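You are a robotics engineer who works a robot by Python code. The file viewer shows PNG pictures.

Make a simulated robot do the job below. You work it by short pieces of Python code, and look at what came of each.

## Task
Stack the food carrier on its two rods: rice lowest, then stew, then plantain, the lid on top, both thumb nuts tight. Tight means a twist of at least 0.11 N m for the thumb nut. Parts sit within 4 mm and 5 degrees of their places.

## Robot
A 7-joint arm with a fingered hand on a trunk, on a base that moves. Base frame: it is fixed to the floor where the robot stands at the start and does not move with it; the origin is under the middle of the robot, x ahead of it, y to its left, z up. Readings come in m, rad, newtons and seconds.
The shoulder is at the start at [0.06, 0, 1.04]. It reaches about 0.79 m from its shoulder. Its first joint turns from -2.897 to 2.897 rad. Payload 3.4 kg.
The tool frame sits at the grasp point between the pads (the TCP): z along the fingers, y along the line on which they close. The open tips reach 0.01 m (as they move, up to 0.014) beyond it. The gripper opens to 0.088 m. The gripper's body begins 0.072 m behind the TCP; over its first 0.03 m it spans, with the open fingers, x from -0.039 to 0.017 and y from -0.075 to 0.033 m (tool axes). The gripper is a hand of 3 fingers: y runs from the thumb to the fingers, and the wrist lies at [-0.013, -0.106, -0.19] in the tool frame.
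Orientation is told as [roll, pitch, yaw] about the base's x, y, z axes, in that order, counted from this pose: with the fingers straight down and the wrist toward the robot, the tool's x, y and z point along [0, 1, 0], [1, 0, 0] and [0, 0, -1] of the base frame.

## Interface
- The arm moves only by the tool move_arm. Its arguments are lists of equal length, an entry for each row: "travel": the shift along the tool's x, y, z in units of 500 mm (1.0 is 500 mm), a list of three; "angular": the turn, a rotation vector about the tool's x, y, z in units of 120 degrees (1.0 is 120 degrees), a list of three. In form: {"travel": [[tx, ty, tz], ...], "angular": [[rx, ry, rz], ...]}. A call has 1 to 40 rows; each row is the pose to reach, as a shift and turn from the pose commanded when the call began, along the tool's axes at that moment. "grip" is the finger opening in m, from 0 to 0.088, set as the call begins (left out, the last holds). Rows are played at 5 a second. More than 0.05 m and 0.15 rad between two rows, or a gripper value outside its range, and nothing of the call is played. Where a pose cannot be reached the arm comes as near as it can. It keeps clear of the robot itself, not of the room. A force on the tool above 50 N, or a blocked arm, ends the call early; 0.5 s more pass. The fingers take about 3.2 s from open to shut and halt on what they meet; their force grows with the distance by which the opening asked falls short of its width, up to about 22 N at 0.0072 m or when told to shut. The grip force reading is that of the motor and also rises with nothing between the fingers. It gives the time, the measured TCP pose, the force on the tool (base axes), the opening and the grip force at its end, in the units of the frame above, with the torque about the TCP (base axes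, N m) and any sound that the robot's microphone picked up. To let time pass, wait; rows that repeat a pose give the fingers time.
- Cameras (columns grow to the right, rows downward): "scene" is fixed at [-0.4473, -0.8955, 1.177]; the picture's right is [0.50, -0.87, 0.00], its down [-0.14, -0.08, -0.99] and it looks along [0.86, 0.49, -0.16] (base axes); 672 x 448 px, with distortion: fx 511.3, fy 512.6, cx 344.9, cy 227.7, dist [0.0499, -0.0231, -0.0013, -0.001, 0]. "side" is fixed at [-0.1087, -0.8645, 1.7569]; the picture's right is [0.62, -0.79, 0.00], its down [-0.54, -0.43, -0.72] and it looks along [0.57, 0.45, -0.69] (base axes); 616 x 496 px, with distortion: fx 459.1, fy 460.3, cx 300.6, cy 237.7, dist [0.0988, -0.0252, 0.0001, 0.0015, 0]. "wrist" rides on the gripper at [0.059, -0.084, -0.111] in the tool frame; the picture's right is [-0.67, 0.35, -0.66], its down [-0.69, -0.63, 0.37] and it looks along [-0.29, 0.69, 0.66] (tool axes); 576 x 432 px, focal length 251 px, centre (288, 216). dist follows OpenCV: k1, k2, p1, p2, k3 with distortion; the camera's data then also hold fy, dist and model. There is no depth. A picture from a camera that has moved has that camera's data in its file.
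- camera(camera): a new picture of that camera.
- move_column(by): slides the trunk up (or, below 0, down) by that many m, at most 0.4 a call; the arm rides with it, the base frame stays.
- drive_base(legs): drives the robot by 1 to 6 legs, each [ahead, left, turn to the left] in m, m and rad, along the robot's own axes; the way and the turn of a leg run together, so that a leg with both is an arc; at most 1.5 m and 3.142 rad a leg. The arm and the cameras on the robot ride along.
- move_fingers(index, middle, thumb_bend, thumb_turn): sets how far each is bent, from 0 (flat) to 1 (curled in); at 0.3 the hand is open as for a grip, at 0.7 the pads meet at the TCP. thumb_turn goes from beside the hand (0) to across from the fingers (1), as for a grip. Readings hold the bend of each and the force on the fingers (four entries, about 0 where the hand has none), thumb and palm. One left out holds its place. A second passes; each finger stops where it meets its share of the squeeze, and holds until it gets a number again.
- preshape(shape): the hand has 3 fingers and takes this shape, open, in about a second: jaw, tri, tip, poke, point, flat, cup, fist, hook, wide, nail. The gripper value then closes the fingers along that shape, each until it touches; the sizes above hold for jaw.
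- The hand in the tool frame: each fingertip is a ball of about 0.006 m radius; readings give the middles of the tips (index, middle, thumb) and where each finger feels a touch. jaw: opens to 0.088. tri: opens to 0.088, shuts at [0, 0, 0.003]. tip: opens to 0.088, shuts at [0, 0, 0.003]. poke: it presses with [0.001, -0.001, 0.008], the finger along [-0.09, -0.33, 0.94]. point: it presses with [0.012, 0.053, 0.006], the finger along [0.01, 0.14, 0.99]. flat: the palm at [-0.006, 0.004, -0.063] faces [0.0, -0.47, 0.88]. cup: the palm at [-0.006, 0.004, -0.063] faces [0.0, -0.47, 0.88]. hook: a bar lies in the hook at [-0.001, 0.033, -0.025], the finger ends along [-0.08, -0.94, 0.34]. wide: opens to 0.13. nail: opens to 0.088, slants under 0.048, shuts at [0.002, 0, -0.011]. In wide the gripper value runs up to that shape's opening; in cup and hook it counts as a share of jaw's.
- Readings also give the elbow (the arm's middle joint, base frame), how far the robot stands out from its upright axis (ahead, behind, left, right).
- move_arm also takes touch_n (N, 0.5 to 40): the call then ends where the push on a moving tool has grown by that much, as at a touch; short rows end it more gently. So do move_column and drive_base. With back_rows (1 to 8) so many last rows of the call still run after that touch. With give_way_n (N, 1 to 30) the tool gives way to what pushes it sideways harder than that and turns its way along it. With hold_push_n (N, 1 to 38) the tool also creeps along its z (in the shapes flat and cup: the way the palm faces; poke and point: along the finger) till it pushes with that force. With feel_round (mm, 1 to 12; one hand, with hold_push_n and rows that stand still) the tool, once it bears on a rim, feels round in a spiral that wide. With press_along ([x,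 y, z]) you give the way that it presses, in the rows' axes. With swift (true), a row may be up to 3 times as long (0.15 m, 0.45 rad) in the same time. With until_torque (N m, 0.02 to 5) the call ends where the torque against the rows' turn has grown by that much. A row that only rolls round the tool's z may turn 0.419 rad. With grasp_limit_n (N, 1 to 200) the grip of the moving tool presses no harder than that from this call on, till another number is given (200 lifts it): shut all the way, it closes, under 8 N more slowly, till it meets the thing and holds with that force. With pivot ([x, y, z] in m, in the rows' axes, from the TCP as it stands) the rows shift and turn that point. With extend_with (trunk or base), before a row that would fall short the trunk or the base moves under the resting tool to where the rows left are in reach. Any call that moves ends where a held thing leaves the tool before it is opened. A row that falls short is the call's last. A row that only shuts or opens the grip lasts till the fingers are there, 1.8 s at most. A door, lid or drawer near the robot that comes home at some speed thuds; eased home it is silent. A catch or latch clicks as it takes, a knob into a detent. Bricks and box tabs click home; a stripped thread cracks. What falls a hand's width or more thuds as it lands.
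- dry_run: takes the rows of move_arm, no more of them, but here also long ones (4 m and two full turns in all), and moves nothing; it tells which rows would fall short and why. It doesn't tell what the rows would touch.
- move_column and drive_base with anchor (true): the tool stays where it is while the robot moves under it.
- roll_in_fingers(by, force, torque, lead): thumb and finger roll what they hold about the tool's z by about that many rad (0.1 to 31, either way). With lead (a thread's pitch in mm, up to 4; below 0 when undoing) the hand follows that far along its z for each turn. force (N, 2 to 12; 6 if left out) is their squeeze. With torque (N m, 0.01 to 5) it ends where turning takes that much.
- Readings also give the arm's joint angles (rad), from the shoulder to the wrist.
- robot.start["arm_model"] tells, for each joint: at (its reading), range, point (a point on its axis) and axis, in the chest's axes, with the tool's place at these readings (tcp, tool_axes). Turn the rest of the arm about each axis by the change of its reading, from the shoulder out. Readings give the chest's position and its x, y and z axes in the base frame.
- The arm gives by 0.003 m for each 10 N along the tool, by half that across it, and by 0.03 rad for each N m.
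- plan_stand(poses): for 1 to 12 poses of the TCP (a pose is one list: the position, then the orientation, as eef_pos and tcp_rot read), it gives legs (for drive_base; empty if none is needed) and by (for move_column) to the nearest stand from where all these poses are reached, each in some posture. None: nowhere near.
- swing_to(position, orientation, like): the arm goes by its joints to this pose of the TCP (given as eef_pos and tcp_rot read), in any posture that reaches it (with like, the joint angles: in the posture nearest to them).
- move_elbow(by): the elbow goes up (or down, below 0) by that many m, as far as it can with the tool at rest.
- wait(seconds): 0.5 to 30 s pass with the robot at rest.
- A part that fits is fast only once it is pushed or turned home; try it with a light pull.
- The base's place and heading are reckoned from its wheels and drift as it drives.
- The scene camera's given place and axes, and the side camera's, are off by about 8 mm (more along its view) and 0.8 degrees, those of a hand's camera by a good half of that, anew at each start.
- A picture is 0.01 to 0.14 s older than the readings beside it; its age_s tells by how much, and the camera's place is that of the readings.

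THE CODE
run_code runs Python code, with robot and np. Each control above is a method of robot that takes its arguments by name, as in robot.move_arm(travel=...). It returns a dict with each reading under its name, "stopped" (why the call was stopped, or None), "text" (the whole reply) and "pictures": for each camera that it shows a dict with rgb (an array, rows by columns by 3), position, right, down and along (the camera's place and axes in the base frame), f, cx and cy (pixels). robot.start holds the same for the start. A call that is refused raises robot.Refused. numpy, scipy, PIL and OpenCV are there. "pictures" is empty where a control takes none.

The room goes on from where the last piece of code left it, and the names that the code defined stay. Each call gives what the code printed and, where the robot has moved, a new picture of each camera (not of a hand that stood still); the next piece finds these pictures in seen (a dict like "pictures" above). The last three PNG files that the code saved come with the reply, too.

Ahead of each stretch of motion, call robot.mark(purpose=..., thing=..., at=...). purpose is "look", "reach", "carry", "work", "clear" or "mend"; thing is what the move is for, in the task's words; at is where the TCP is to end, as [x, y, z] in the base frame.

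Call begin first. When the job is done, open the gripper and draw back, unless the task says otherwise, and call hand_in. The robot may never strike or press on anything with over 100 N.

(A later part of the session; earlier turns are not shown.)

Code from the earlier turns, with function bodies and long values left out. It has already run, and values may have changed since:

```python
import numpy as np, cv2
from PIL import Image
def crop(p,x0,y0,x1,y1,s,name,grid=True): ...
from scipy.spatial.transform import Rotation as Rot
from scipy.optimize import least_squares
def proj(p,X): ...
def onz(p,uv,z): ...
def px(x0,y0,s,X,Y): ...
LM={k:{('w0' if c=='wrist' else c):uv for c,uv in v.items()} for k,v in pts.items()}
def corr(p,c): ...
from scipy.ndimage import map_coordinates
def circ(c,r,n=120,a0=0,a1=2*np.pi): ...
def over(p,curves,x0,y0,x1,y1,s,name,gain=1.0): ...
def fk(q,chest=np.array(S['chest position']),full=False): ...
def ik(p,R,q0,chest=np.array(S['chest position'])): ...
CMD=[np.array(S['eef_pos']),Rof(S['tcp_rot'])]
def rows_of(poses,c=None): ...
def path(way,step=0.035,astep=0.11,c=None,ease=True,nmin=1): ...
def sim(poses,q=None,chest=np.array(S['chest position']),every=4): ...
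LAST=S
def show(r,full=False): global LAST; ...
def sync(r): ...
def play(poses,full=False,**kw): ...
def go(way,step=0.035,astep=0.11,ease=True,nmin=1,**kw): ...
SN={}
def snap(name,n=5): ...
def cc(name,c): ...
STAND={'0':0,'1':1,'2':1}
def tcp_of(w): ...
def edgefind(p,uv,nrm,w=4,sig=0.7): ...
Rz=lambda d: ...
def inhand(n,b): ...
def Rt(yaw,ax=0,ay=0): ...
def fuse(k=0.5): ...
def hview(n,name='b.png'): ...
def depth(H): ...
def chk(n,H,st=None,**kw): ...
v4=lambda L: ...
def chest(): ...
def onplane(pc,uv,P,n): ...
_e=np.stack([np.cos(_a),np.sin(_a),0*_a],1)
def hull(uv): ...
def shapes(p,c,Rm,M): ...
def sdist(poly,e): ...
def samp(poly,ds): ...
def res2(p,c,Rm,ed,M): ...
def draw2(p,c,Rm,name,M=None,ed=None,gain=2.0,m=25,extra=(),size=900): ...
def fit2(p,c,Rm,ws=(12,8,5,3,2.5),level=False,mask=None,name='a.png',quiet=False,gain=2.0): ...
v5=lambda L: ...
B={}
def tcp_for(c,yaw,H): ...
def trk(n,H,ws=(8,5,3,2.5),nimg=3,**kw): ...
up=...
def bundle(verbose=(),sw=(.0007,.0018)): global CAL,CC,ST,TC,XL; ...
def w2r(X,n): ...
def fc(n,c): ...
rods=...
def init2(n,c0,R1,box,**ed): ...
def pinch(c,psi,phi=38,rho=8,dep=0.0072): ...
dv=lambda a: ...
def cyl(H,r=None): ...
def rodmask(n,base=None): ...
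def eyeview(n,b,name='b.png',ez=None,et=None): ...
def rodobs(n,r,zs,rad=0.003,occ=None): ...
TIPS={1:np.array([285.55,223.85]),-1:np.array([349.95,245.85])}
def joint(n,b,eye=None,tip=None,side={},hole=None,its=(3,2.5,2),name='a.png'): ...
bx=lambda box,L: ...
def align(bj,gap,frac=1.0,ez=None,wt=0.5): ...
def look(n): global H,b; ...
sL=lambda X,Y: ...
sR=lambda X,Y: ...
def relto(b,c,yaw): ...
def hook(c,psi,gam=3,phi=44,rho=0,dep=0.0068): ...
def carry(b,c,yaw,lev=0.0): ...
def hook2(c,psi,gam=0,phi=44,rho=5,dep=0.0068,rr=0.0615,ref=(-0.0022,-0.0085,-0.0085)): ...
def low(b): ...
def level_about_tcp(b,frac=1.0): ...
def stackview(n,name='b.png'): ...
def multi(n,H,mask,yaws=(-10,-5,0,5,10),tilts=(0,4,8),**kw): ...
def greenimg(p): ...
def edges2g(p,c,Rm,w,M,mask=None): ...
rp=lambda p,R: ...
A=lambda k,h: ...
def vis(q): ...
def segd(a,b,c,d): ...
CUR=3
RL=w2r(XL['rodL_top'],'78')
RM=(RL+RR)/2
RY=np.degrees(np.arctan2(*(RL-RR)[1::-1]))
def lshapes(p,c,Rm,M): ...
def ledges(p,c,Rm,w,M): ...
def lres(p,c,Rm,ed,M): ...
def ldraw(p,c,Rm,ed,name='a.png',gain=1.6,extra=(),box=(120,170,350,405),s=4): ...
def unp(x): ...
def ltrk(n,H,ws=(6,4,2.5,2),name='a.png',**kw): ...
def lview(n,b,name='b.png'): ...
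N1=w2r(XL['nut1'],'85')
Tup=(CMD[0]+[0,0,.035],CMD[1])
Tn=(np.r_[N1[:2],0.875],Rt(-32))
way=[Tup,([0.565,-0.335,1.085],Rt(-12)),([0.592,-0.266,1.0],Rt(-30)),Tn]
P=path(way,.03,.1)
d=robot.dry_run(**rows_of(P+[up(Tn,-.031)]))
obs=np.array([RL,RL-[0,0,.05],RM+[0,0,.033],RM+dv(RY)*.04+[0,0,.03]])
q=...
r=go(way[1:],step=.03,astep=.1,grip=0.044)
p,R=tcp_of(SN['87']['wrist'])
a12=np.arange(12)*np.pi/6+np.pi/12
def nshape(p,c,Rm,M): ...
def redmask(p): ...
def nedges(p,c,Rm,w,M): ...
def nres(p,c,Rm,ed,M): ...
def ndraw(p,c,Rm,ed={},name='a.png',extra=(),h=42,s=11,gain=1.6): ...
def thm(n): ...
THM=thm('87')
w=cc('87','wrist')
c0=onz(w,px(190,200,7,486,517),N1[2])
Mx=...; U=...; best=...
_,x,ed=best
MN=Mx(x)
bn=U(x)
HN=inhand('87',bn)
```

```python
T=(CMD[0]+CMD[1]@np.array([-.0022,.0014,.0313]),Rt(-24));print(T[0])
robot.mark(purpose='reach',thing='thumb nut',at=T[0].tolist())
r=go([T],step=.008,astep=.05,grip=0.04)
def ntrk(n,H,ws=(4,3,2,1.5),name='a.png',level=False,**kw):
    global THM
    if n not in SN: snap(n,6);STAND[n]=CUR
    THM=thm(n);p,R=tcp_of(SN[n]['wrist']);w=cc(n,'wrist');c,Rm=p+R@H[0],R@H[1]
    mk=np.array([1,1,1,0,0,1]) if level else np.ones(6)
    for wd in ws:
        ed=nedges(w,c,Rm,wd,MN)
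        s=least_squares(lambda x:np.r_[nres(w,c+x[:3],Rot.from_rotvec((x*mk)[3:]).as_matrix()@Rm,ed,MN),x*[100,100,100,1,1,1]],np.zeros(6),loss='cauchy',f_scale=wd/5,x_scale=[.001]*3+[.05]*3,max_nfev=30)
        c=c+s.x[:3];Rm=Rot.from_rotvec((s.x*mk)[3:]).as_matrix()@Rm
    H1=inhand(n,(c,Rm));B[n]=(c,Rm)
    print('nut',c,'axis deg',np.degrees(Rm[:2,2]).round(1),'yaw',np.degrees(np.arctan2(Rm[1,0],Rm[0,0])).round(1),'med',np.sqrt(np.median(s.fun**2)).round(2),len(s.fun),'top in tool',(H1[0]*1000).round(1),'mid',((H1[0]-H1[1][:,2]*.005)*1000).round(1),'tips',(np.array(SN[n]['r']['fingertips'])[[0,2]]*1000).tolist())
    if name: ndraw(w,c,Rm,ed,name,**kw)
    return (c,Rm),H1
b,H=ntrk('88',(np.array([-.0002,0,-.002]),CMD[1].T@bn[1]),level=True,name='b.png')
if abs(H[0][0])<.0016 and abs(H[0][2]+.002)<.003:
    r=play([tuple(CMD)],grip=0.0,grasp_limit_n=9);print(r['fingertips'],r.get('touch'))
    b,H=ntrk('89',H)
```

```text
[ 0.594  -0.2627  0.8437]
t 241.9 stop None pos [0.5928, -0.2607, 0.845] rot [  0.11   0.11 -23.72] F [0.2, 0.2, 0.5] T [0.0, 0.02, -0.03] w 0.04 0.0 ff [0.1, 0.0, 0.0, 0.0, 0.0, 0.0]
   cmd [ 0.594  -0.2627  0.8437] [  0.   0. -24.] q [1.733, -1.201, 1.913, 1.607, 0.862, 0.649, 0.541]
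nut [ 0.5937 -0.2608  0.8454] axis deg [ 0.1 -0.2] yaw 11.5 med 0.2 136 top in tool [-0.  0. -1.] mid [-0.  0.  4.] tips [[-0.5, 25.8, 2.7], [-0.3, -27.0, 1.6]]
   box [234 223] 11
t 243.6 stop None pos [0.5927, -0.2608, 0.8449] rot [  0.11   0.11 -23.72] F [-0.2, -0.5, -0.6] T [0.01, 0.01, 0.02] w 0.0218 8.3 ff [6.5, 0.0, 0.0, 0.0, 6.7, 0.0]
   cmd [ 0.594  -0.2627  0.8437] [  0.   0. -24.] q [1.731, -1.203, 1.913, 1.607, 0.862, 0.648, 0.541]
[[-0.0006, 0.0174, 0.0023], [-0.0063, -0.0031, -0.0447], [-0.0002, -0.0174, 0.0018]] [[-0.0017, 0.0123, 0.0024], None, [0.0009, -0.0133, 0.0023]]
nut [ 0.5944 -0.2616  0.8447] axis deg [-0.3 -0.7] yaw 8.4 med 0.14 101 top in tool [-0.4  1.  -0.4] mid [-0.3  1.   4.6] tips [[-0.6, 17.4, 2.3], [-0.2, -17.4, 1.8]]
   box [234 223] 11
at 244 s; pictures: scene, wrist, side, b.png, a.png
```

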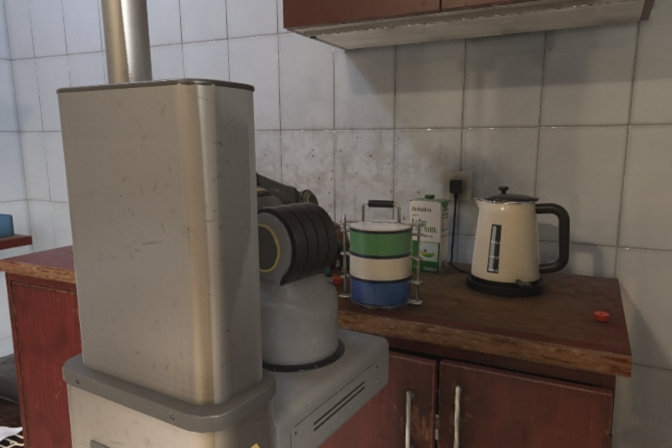

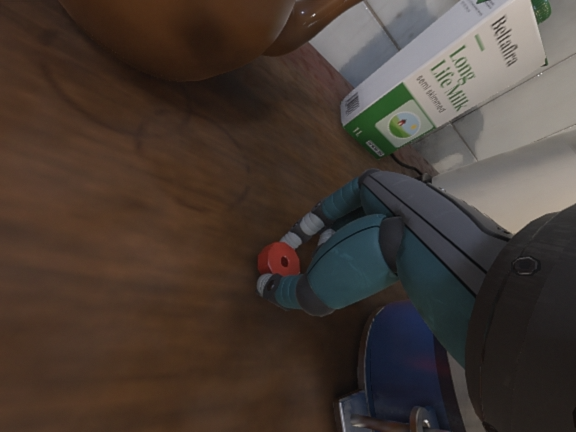

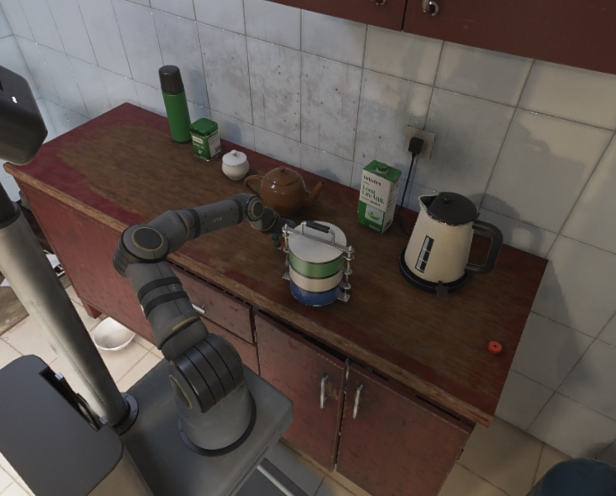

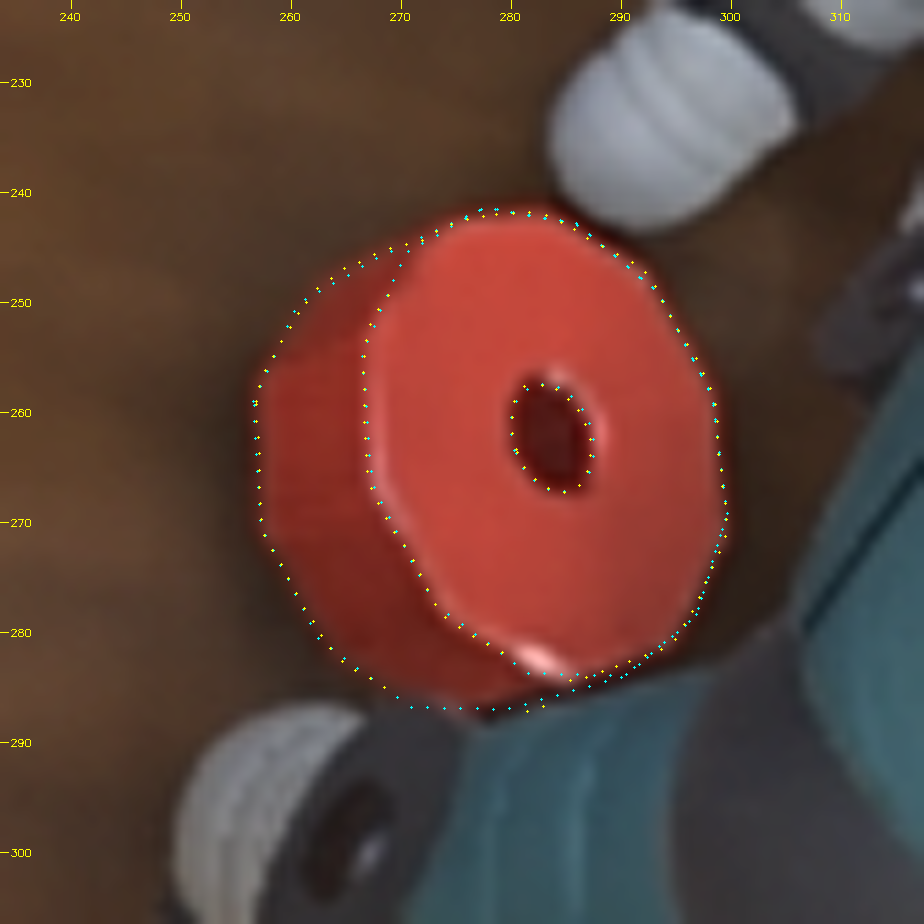

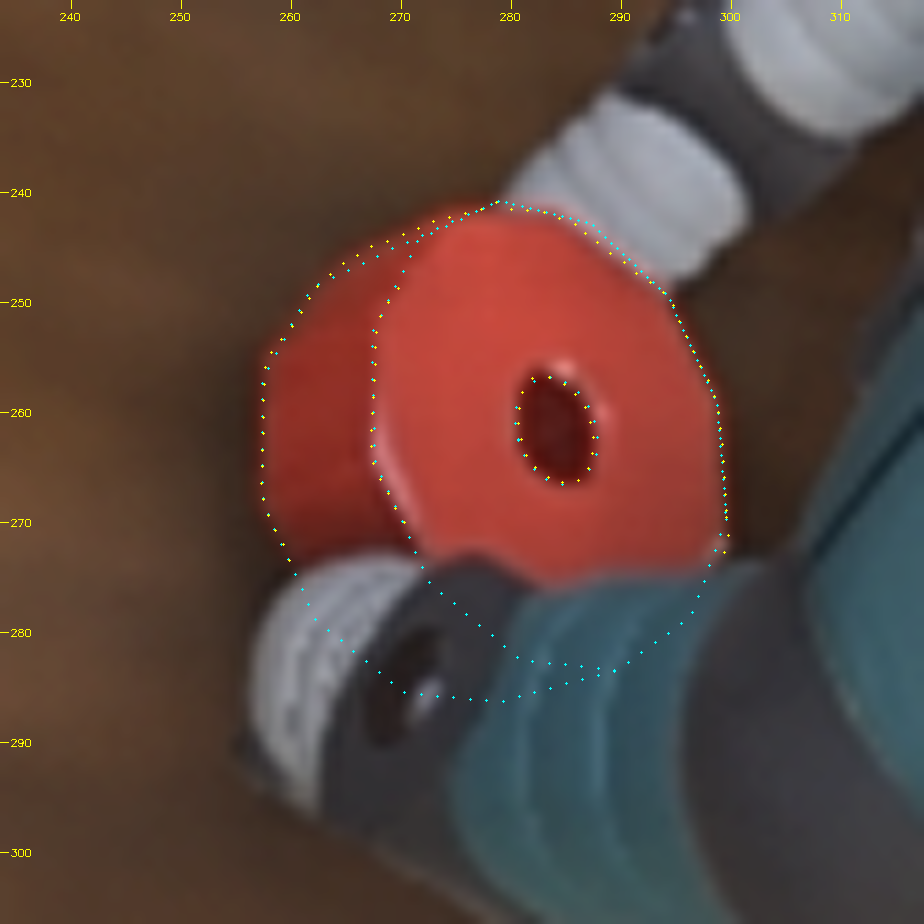

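```python
HN=H
Tr=(np.r_[RL[:2],1.046],Rt(0))
way=[up(CMD,.03),([0.590,-0.262,0.97],Rt(-24)),([0.565,-0.285,1.052],Rt(-15)),([RL[0]+.006,RL[1]+.005,1.060],Rt(-1)),Tr]
P=path(way,.028,.08);d=robot.dry_run(**rows_of(P));print(len(P),d['text']);assert d['text'].startswith('every row')
robot.mark(purpose='carry',thing='thumb nut',at=[float(RL[0]),float(RL[1]),1.031])
r=play(P);print(r['fingertips'],r.get('touch'))
b,H=ntrk('90',HN,extra=rods())
def nview(n,b,rr,name='b.png'):
    ims=[]
    for c in ('scene','side'):
        p=fc(n,c);u=proj(p,rr+[0,0,.008]).round().astype(int)
        cv=[b[0]+(_e[::8]*q-[0,0,z])@b[1].T for q,z in((.013,0),(.013,.01))]+[np.linspace(rr,rr-[0,0,.012],4)]
        ims.append(np.vstack([crop(np.clip(p['rgb']*1.6,0,255),u[0]-20,u[1]-14,u[0]+20,u[1]+14,15,None),over(p,cv,u[0]-20,u[1]-14,u[0]+20,u[1]+14,15,None,1.6)]))
    Image.fromarray(np.hstack(ims)).save(name);print('   nut bottom - rod tip',((b[0]-b[1][:,2]*.0137-rr)*1000).round(1))
nview('90',b,RL)
crop(np.clip(SN['90']['wrist']['rgb']*1.4,0,255),190,215,350,400,5,'c.png')
```

```text
14 every row is in reach
fingertips at the last pose, as now bent (base frame): [[0.53, -0.33, 1.043], [0.51, -0.338, 1.09], [0.496, -0.331, 1.044]]
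t 246.9 stop None pos [0.5127, -0.3302, 1.0475] rot [0.17 0.   0.46] F [-1.0, 0.1, 0.1] T [0.0, 0.02, -0.01] w 0.0233 4.0 ff [3.2, 0.0, 0.0, 0.1, 3.2, 0.1]
   cmd [ 0.5133 -0.3309  1.046 ] [0. 0. 0.] q [1.145, -0.565, 1.26, 1.979, 0.613, 0.742, -0.103]
[[0.0016, 0.0172, 0.0032], [-0.0077, -0.0018, -0.0488], [0.0014, -0.0176, 0.0017]] [[-0.0003, 0.0129, 0.0032], None, [0.0031, -0.0137, 0.0018]]
nut [ 0.5106 -0.3299  1.0511] axis deg [ 2.8 -6. ] yaw 32.6 med 0.2 99 top in tool [ 1.  -1.4 -3.3] mid [ 1.5 -1.7  1.7] tips [[1.6, 17.2, 3.2], [1.4, -17.6, 1.7]]
   box [233 223] 11
   nut bottom - rod tip [-3.3  2.4 17.9]
at 247 s; pictures: scene, wrist, side, a.png, b.png, c.png
```

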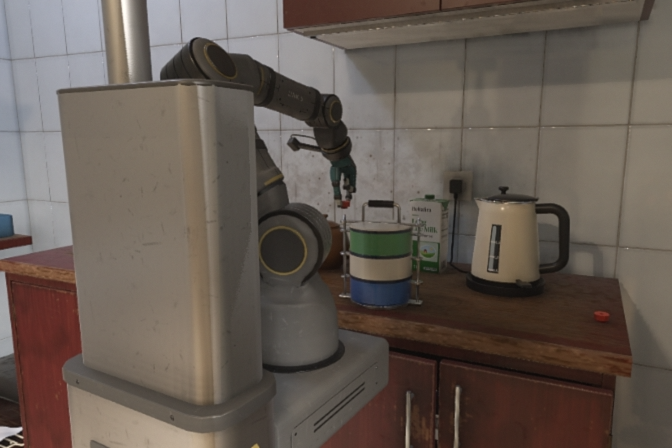

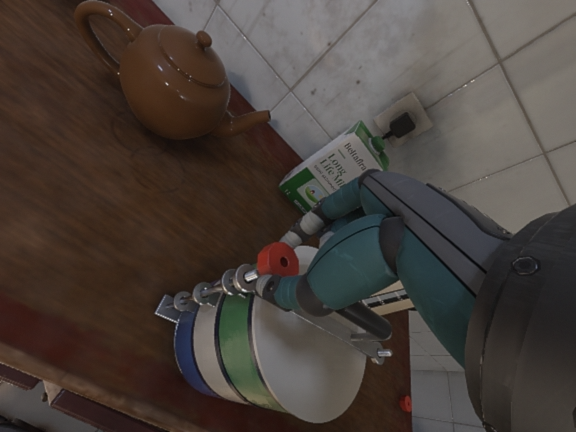

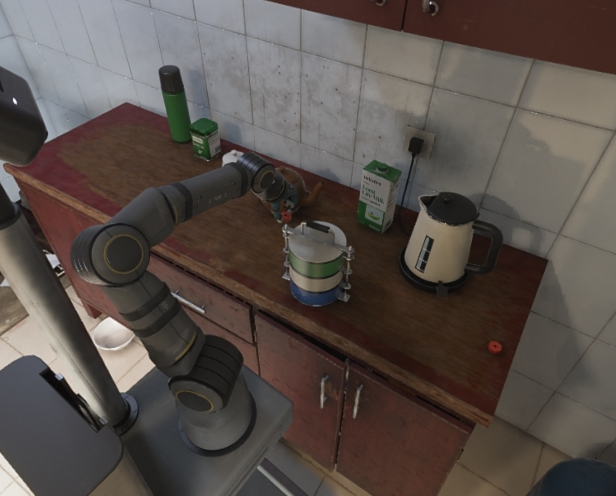

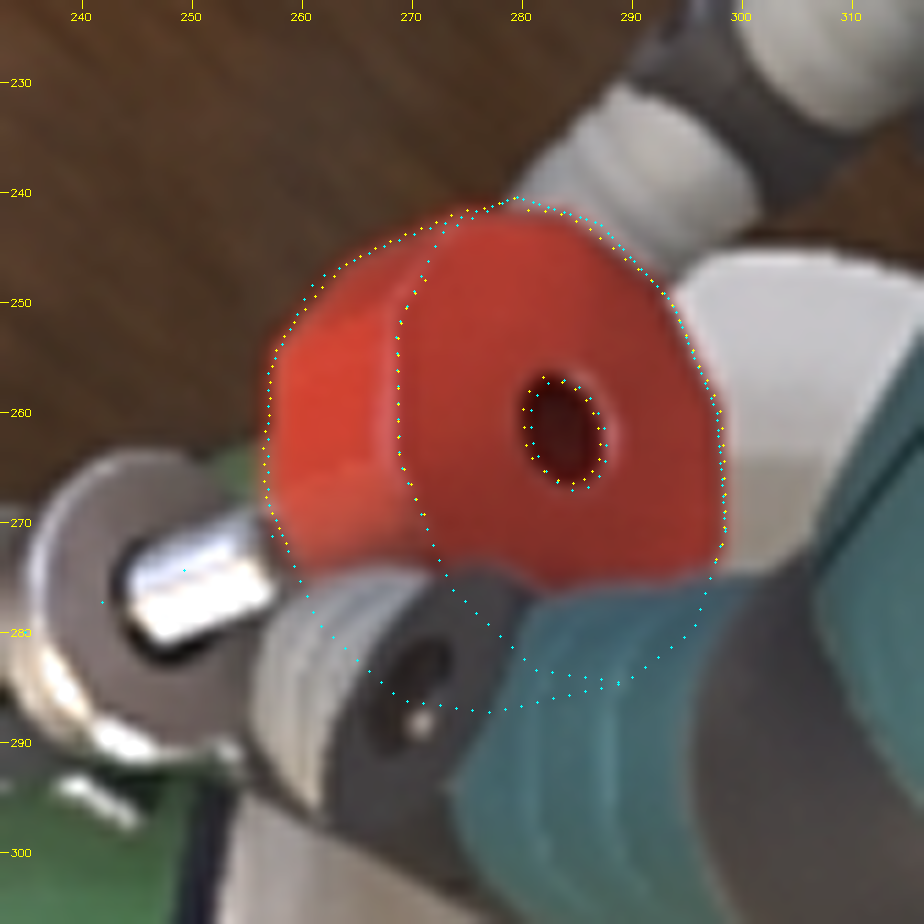

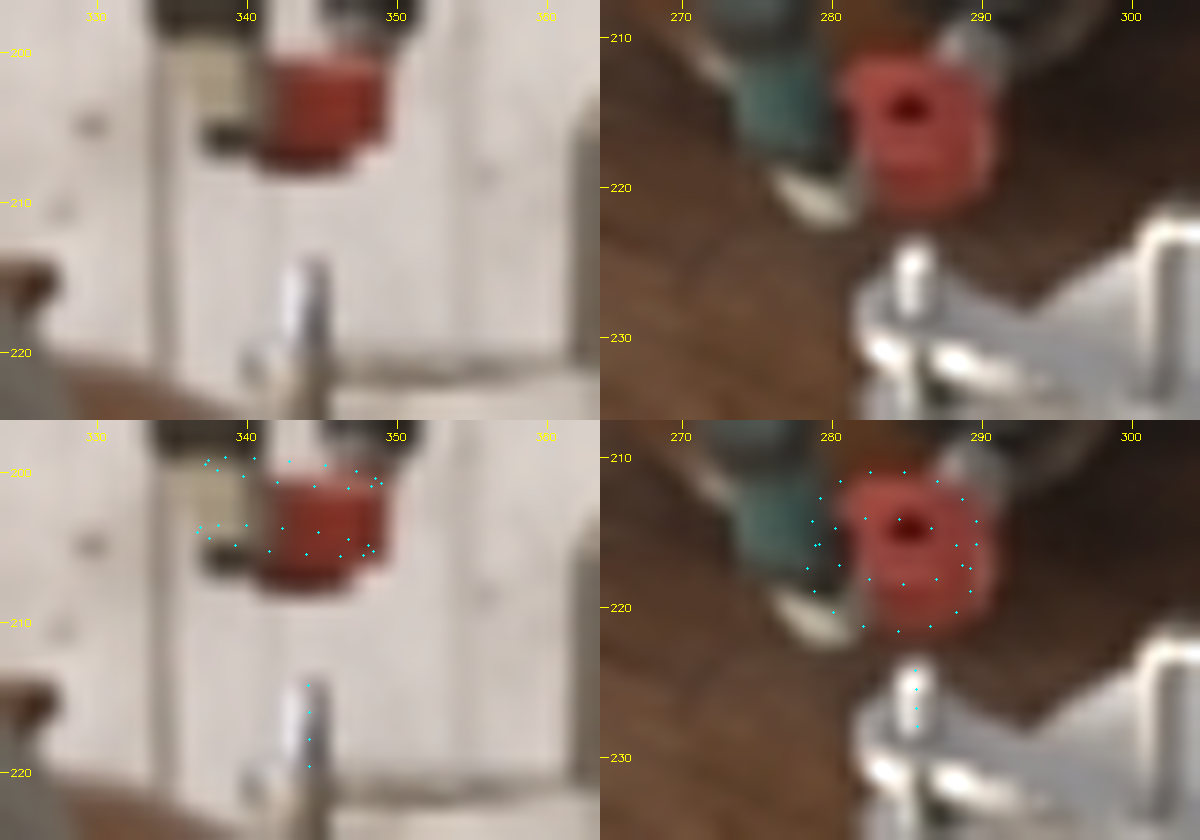

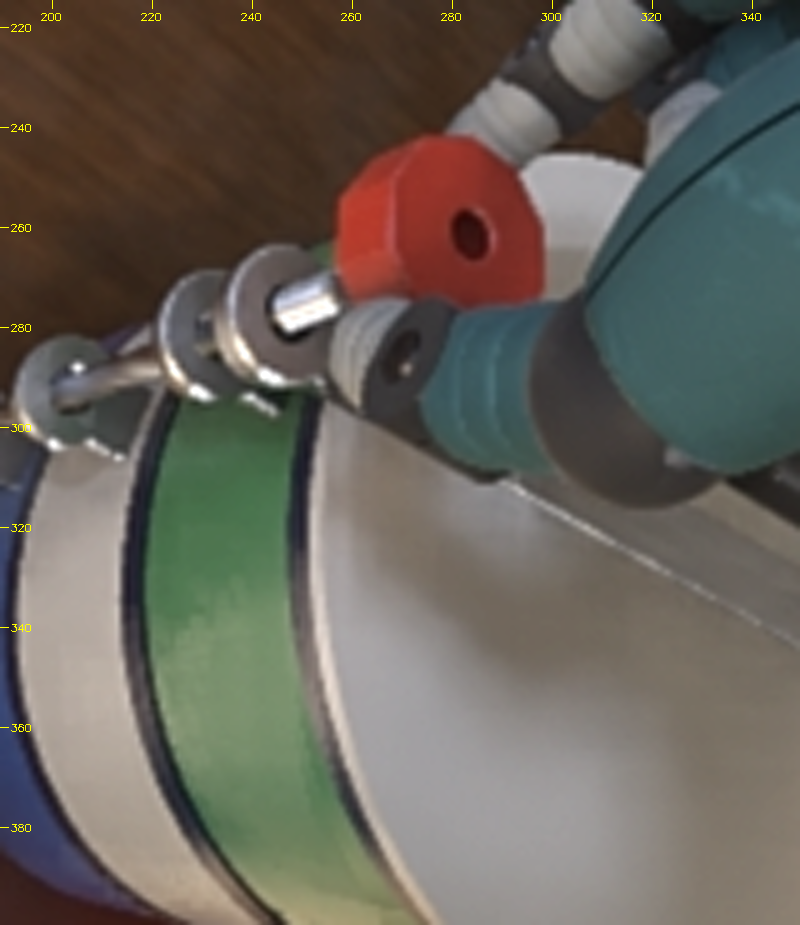

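```python
def njoint(n,rr,bore,rodpt,side=None,sidetip=None,scene=None,scenerod=None,tilt0=(0,0),ts=2.0):
    w0=cc(n,'wrist');sd=fc(n,'side');sc_=fc(n,'scene');p,R=tcp_of(SN[n]['wrist'])
    def f(x):
        c=x[:3];ax=np.r_[x[3:5],1];w=corr(w0,x[5:11])
        r=[x[5:11]/np.repeat([.001,.002],3),(x[3:5]-np.radians(tilt0))/np.radians(ts),(proj(w,c)-bore)/.25]
        a,b_=proj(w,rr),proj(w,rr-[0,0,.03]);t=(b_-a)/np.linalg.norm(b_-a);r.append([((np.array(q)-a)@[-t[1],t[0]])/.3 for q in rodpt])
        r.append([(np.linalg.norm(c-w['position'])-np.linalg.norm(p+R@HN[0]-w0['position']))/.0015])
        if side is not None: r.append((proj(sd,c)-proj(sd,rr)+sidetip-side)/[.3,.4])
        if scene is not None: r.append((proj(sc_,c-ax*.0137)-proj(sc_,rr)+scenerod-scene)/[.25,.4])
        return np.concatenate(r)
    s=least_squares(f,np.r_[p,np.zeros(8)],x_scale=[.001]*3+[.02]*2+[.001]*3+[.002]*3);x=s.x
    bot=x[:3]-np.r_[x[3:5],1]*.0137;print('top-rod',((x[:3]-rr)*1000).round(1),'bottom-rod',((bot-rr)*1000).round(1),'tilt',np.degrees(x[3:5]).round(1),'res',s.fun.round(1));return x[:3]-rr,bot-rr
HN=(np.array([-.1,.4,-1.0])/1000,HN[1])
dt,db=njoint('90',RL,px(233,223,11,563,431),[px(233,223,11,148,598),px(233,223,11,262,559)],side=np.array([285.2,214.6]),sidetip=TIPS[1],scene=np.array([343.75,208.0]),scenerod=np.array([344.05,213.9]))
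Image.fromarray(np.hstack([crop(np.clip(SN[n]['wrist']['rgb']*1.6,0,255),250,235,305,290,11,None) for n in ('89','90')])).save('a.png')
```

```text
top-rod [ 0.2  0.6 27.7] bottom-rod [ 0.1  0.6 14. ] tilt [ 0.3 -0.2] res [-0.8 -0.6  0.5  0.2 -0.2  0.   0.2 -0.1 -0.1 -0.   0.6 -0.6  0.7 -0.2  0.8  0.2 -1.1]
at 247 s; pictures: a.png
```

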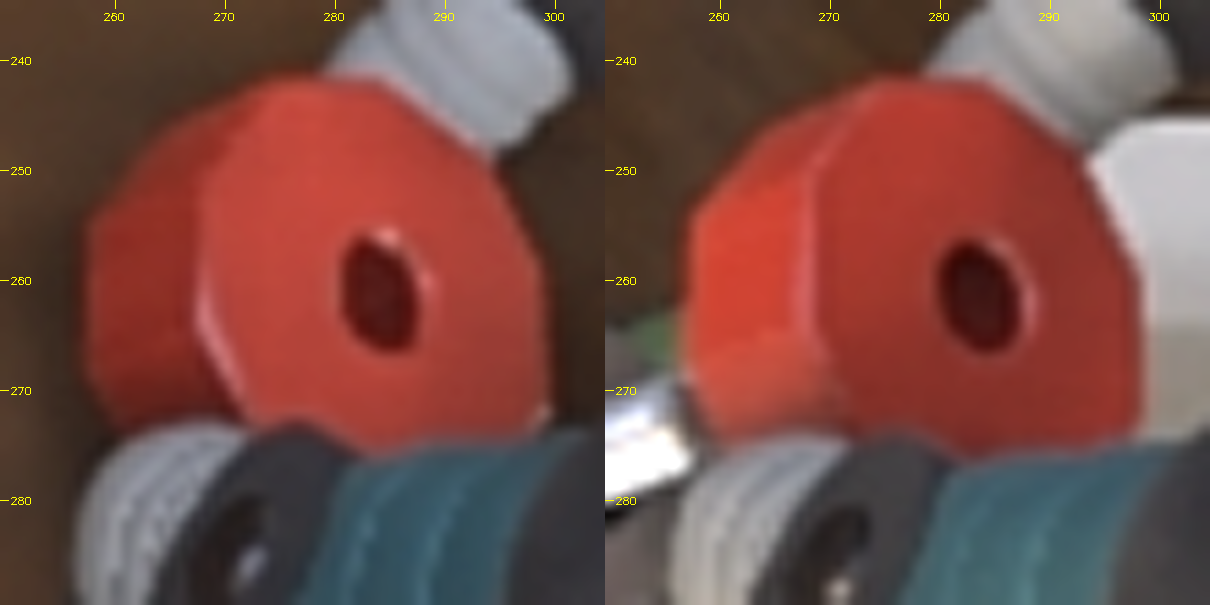

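```python
T=(CMD[0]+[-.0001,-.0006,-.011],CMD[1])
r=go([T],step=.004);print(r['fingertips'])
snap('91',8);STAND['91']=CUR
def nlook(n,rr):
    w=cc(n,'wrist');over(w,[np.linspace(rr,rr-[0,0,.06],13)],225,228,309,305,11,'a.png',1.5)
    ims=[]
    for c in ('scene','side'):
        p=fc(n,c);u=proj(p,rr+[0,0,.003]).round().astype(int);print(c,u-[15,15])
        ims.append(crop(np.clip(p['rgb']*1.6,0,255),u[0]-15,u[1]-15,u[0]+15,u[1]+15,20,None))
    Image.fromarray(np.hstack(ims)).save('b.png')
nlook('91',RL)
```

```text
t 248.4 stop None pos [0.513, -0.3316, 1.0367] rot [0.17 0.   0.46] F [-0.8, -0.1, 0.3] T [-0.04, -0.03, -0.01] w 0.0234 3.7 ff [3.2, 0.1, 0.1, 0.0, 3.2, 0.0]
   cmd [ 0.5132 -0.3315  1.035 ] [0. 0. 0.] q [1.154, -0.56, 1.285, 2.004, 0.618, 0.707, -0.105]
[[0.0016, 0.0172, 0.0032], [-0.0068, -0.0029, -0.0468], [0.0014, -0.0176, 0.0017]]
scene [329 198]
side [270 208]
at 248 s; pictures: scene, wrist, side, a.png, b.png
```

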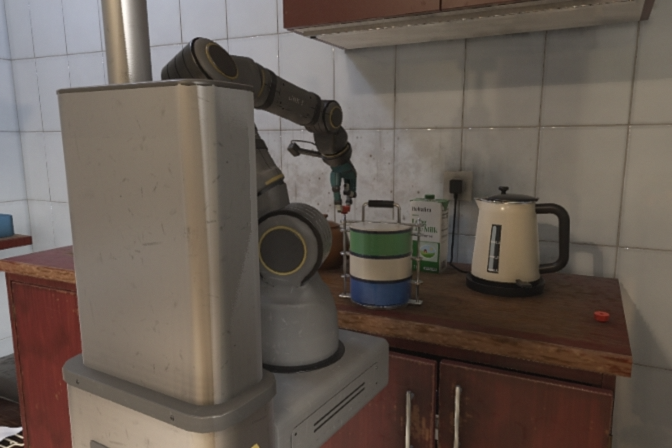

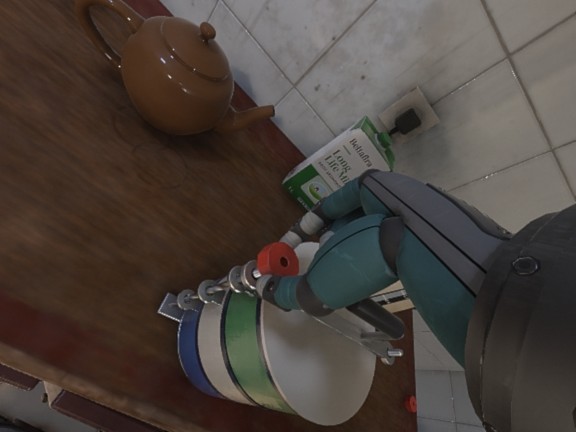

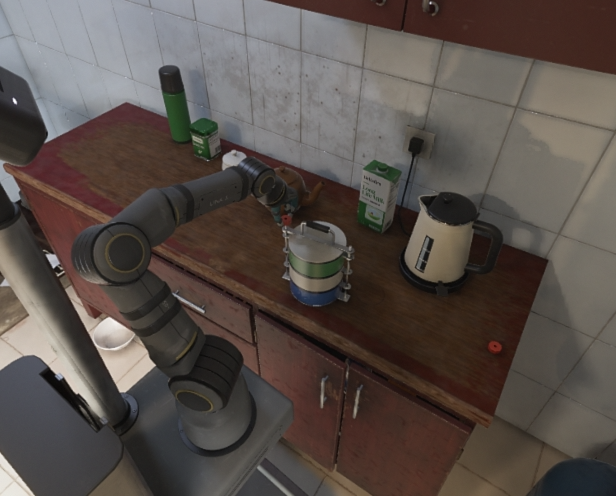

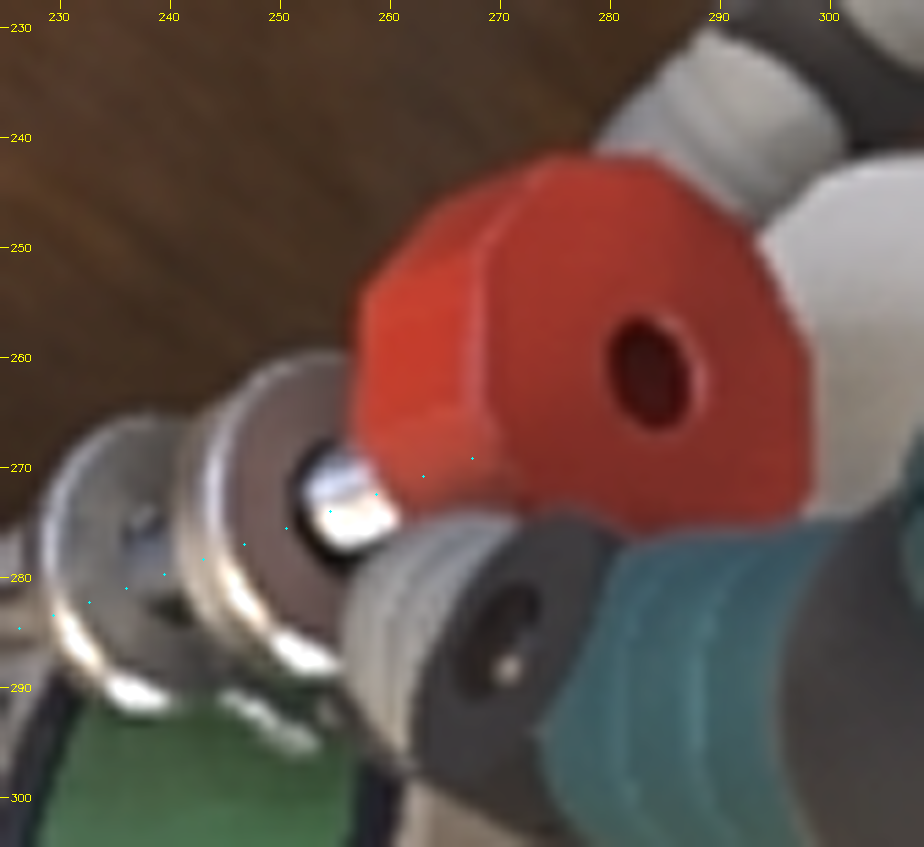

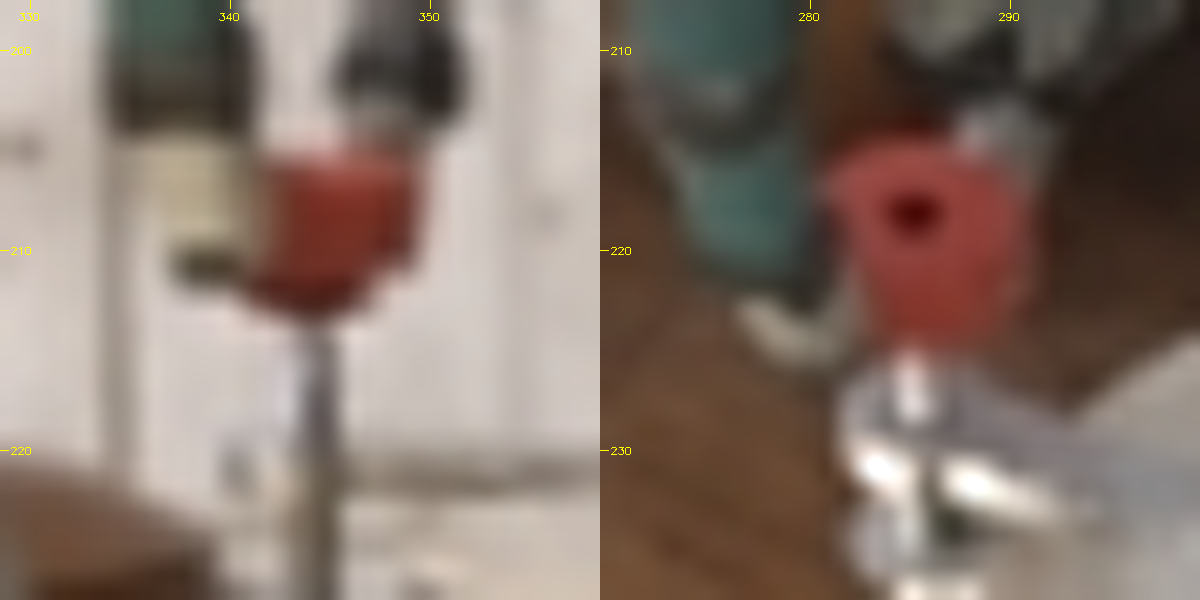

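```python
dt,db=njoint('91',RL,px(225,228,11,652,373),[px(225,228,11,340,499)],side=px(270,208,20,313,213),sidetip=TIPS[1],scene=np.array([343.85,213.1]),scenerod=np.array([344.05,213.9]))
```

```text
top-rod [ 0.1  0.5 16.4] bottom-rod [0.  0.5 2.7] tilt [0.2 0. ] res [-0.4  0.6 -0.1 -0.2 -0.1 -0.   0.1  0.  -0.1 -0.1  0.2  0.1  0.3  1.   0.  -1.1]
at 248 s; pictures: none, as the robot has not moved
```

```python
T=(CMD[0]+[0,-.0004,0],CMD[1])
r=play([up(T,-.0007*k) for k in range(1,11)],touch_n=2);print(r['fingertips'],r.get('sound'))
snap('92',8);STAND['92']=CUR;nlook('92',RL)
```

```text
t 250.8 stop None pos [0.5127, -0.3305, 1.0283] rot [0.17 0.   0.34] F [-0.5, 0.0, -0.2] T [0.0, 0.0, 0.01] w 0.0234 4.0 ff [3.2, 0.0, 0.1, 0.1, 3.3, 0.0]
   cmd [ 0.5132 -0.3319  1.028 ] [0. 0. 0.] q [1.162, -0.555, 1.306, 2.019, 0.621, 0.682, -0.106]
[[0.0016, 0.0172, 0.0032], [-0.0068, -0.0029, -0.0468], [0.0014, -0.0176, 0.0017]] None
scene [329 198]
side [270 208]
at 251 s; pictures: scene, wrist, side, a.png, b.png
```

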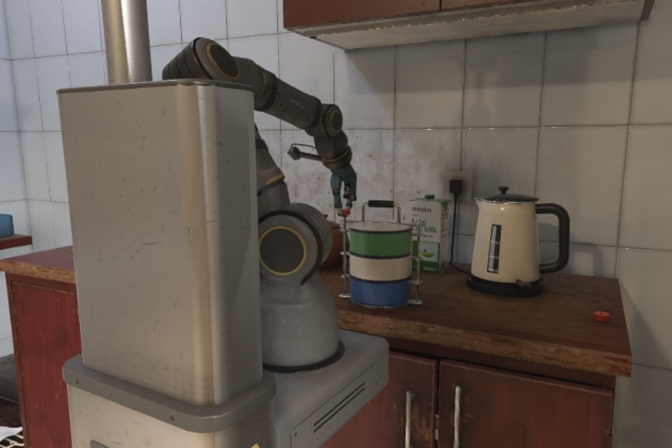

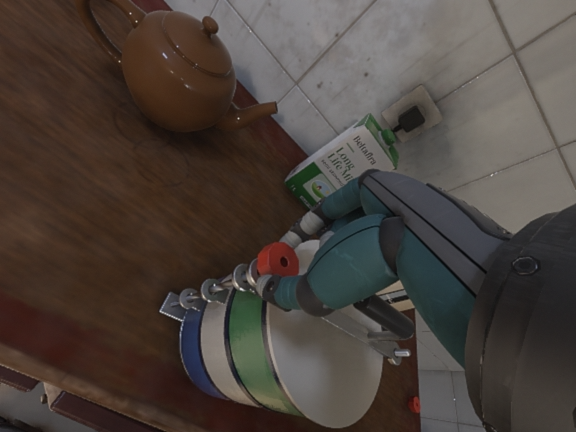

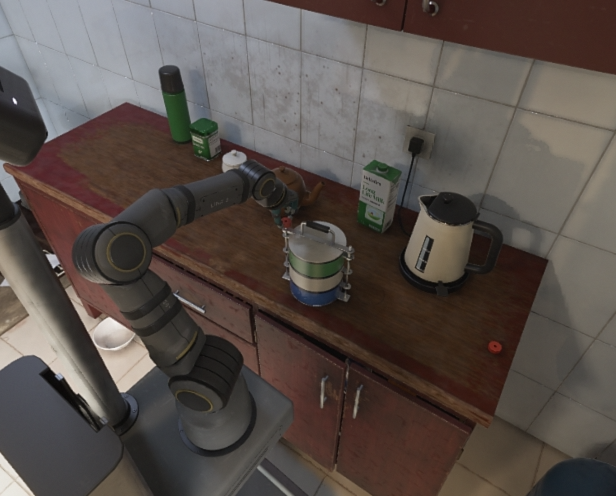

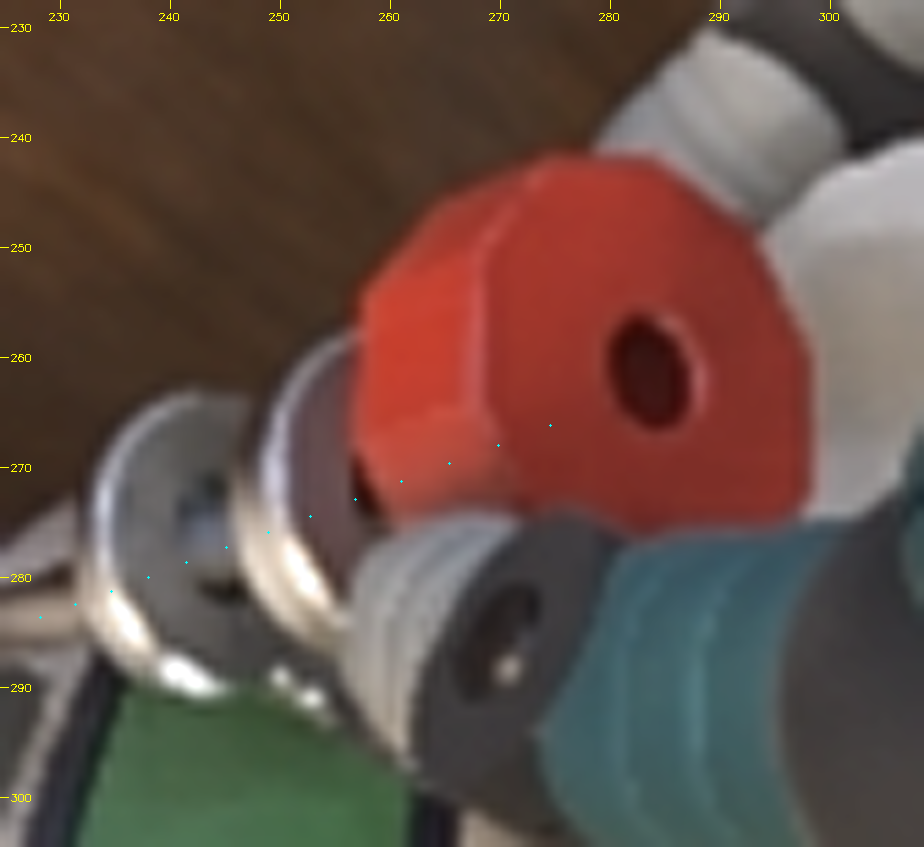

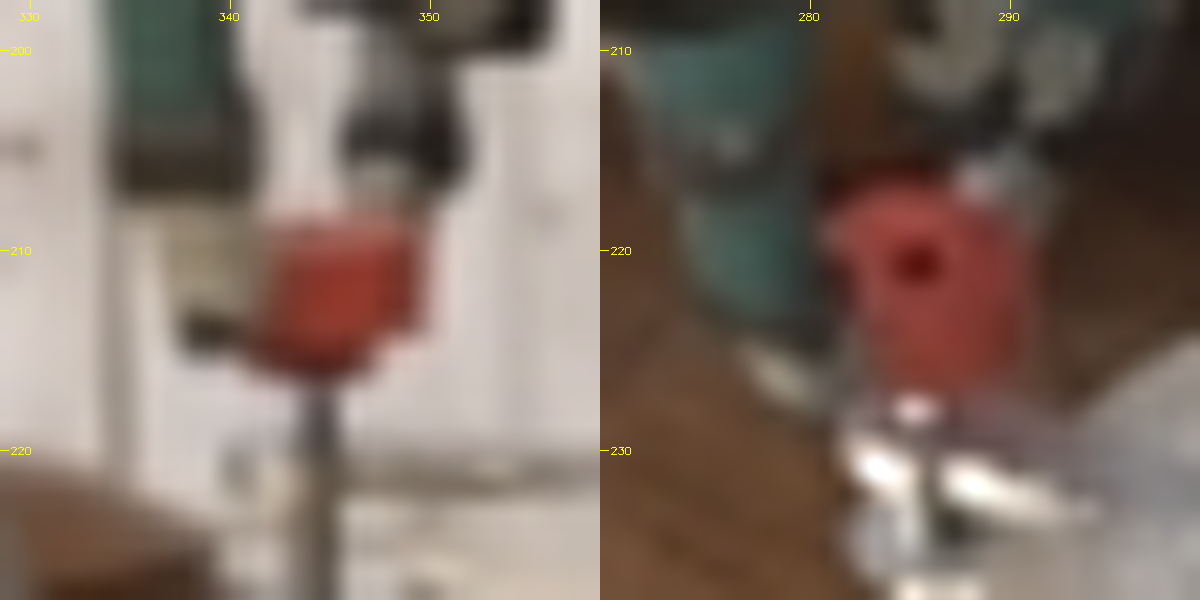

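```python
r=play([up(CMD,-.0007*k) for k in range(1,9)],touch_n=2);print(r['fingertips'],r.get('sound'))
snap('93',8);STAND['93']=CUR;nlook('93',RL)
```

```text
t 253.2 stop stopped in row 8: the force on the tool changed by as much as was asked; the commanded pose now lies on the row's line, as far along as the tool got pos [0.5125, -0.3317, 1.0234] rot [0.17 0.   0.34] F [0.6, 0.0, 2.2] T [-0.02, -0.02, 0.01] w 0.0238 4.1 ff [3.3, 0.1, 0.1, 0.0, 3.3, 0.0]
   cmd [ 0.5125 -0.3317  1.0234] [0.17 0.   0.34] q [1.162, -0.552, 1.312, 2.03, 0.623, 0.668, -0.108]
[[0.0016, 0.0172, 0.0032], [-0.0068, -0.0029, -0.0468], [0.0014, -0.0176, 0.0017]] None
scene [329 198]
side [270 208]
at 253 s; pictures: scene, wrist, side, a.png, b.png
```

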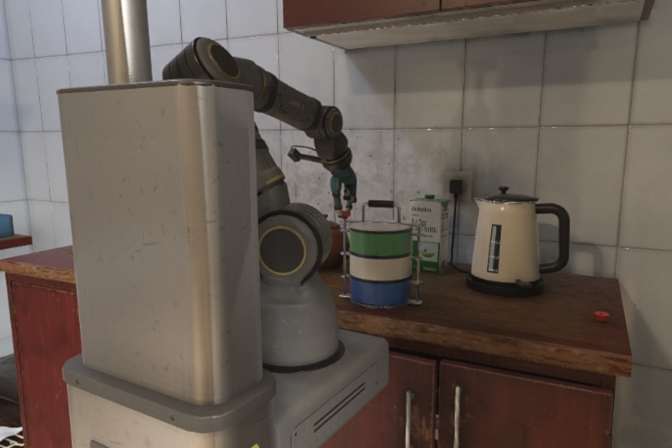

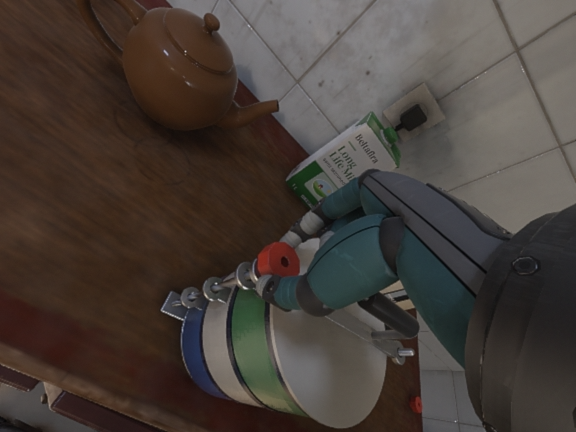

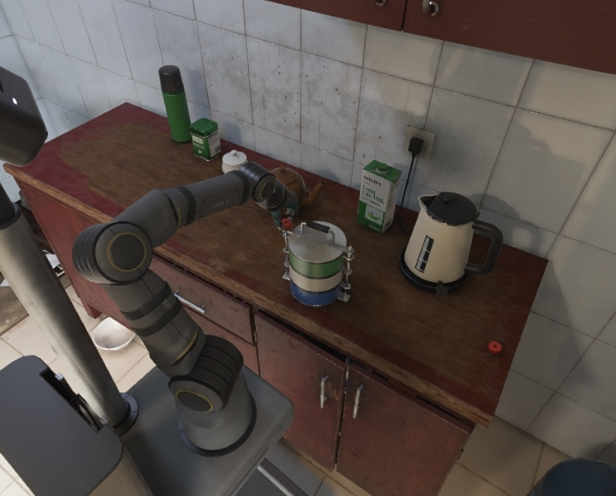

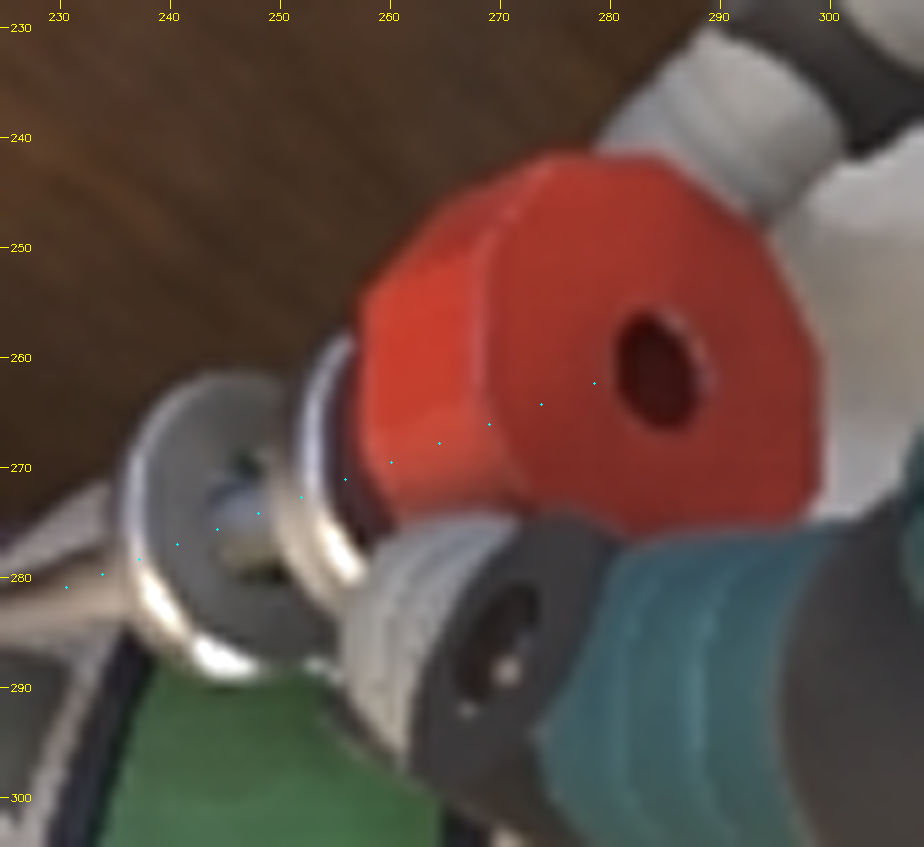

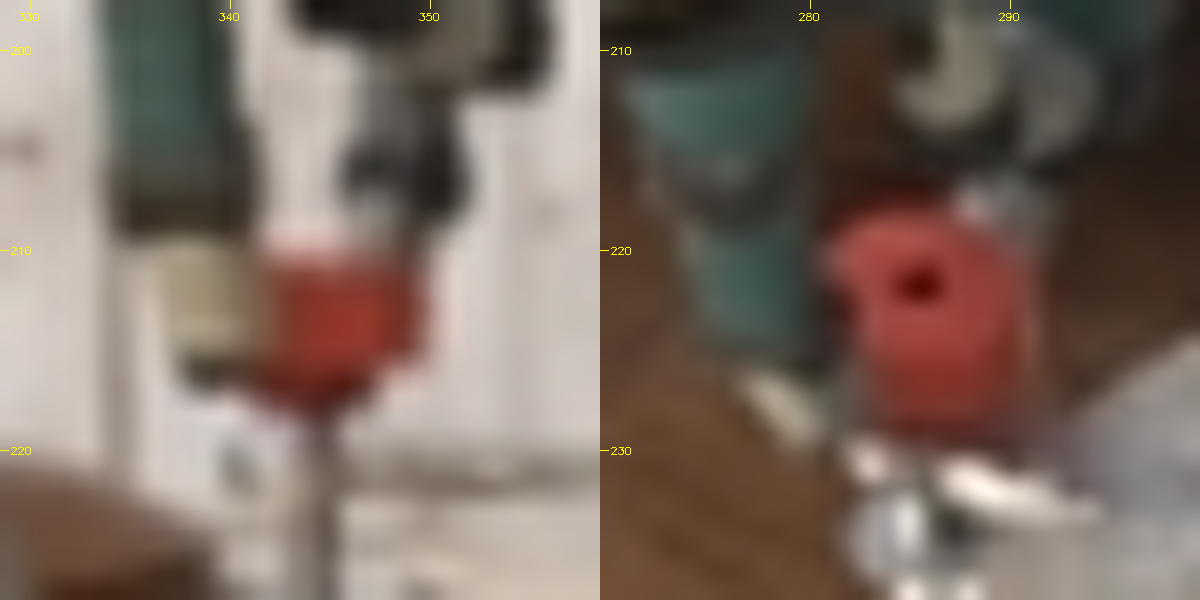

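```python
robot.mark(purpose='work',thing='thumb nut',at=[float(CMD[0][0]),float(CMD[0][1]),1.0195])
r=robot.roll_in_fingers(by=7.0,lead=1.0,torque=0.16);sync(r);show(r,True)
snap('94',8);STAND['94']=CUR;nlook('94',RL)
```

```text
clock: 277.5
eef_pos: [0.5129, -0.3305, 1.0212]
tcp_rot: [0.003, 0.0, 0.006]
ft_force: [0.8, 0.1, 0.2]
wrist_torque: [0.06, -0.02, 0.0]
gripper_width: 0.0249
gripper_force: 0.0
shape: tip
bend: [0.57, 0.94, 0.64, 1.0]
finger forces: [0.0, 0.1, 0.1, 0.0, 0.0, 0.0]
fingertips: [[0.0092, 0.0194, 0.0033], [-0.0073, -0.003, -0.0404], [-0.0081, -0.02, 0.0031]]
joint angles: [1.166, -0.552, 1.318, 2.032, 0.623, 0.663, -0.108]
elbow: [0.0993, -0.3458, 1.2645]
trunk travel left (down, up): [-0.513, 0.077]
robot x, y, heading: [0.0626, -0.4775, -0.01]
stands out: [0.494, 0.277, 0.274, 0.275]
chest position: [0.0579, -0.4762, 1.0395]
chest axes: [[1.0, -0.0096, 0.0006], [0.0096, 1.0, -0.0009], [-0.0005, 0.0009, 1.0]]
fingers rolled: 7.051
strokes: 12
scene [329 198]
side [270 208]
at 278 s; pictures: scene, wrist, side, a.png, b.png
```

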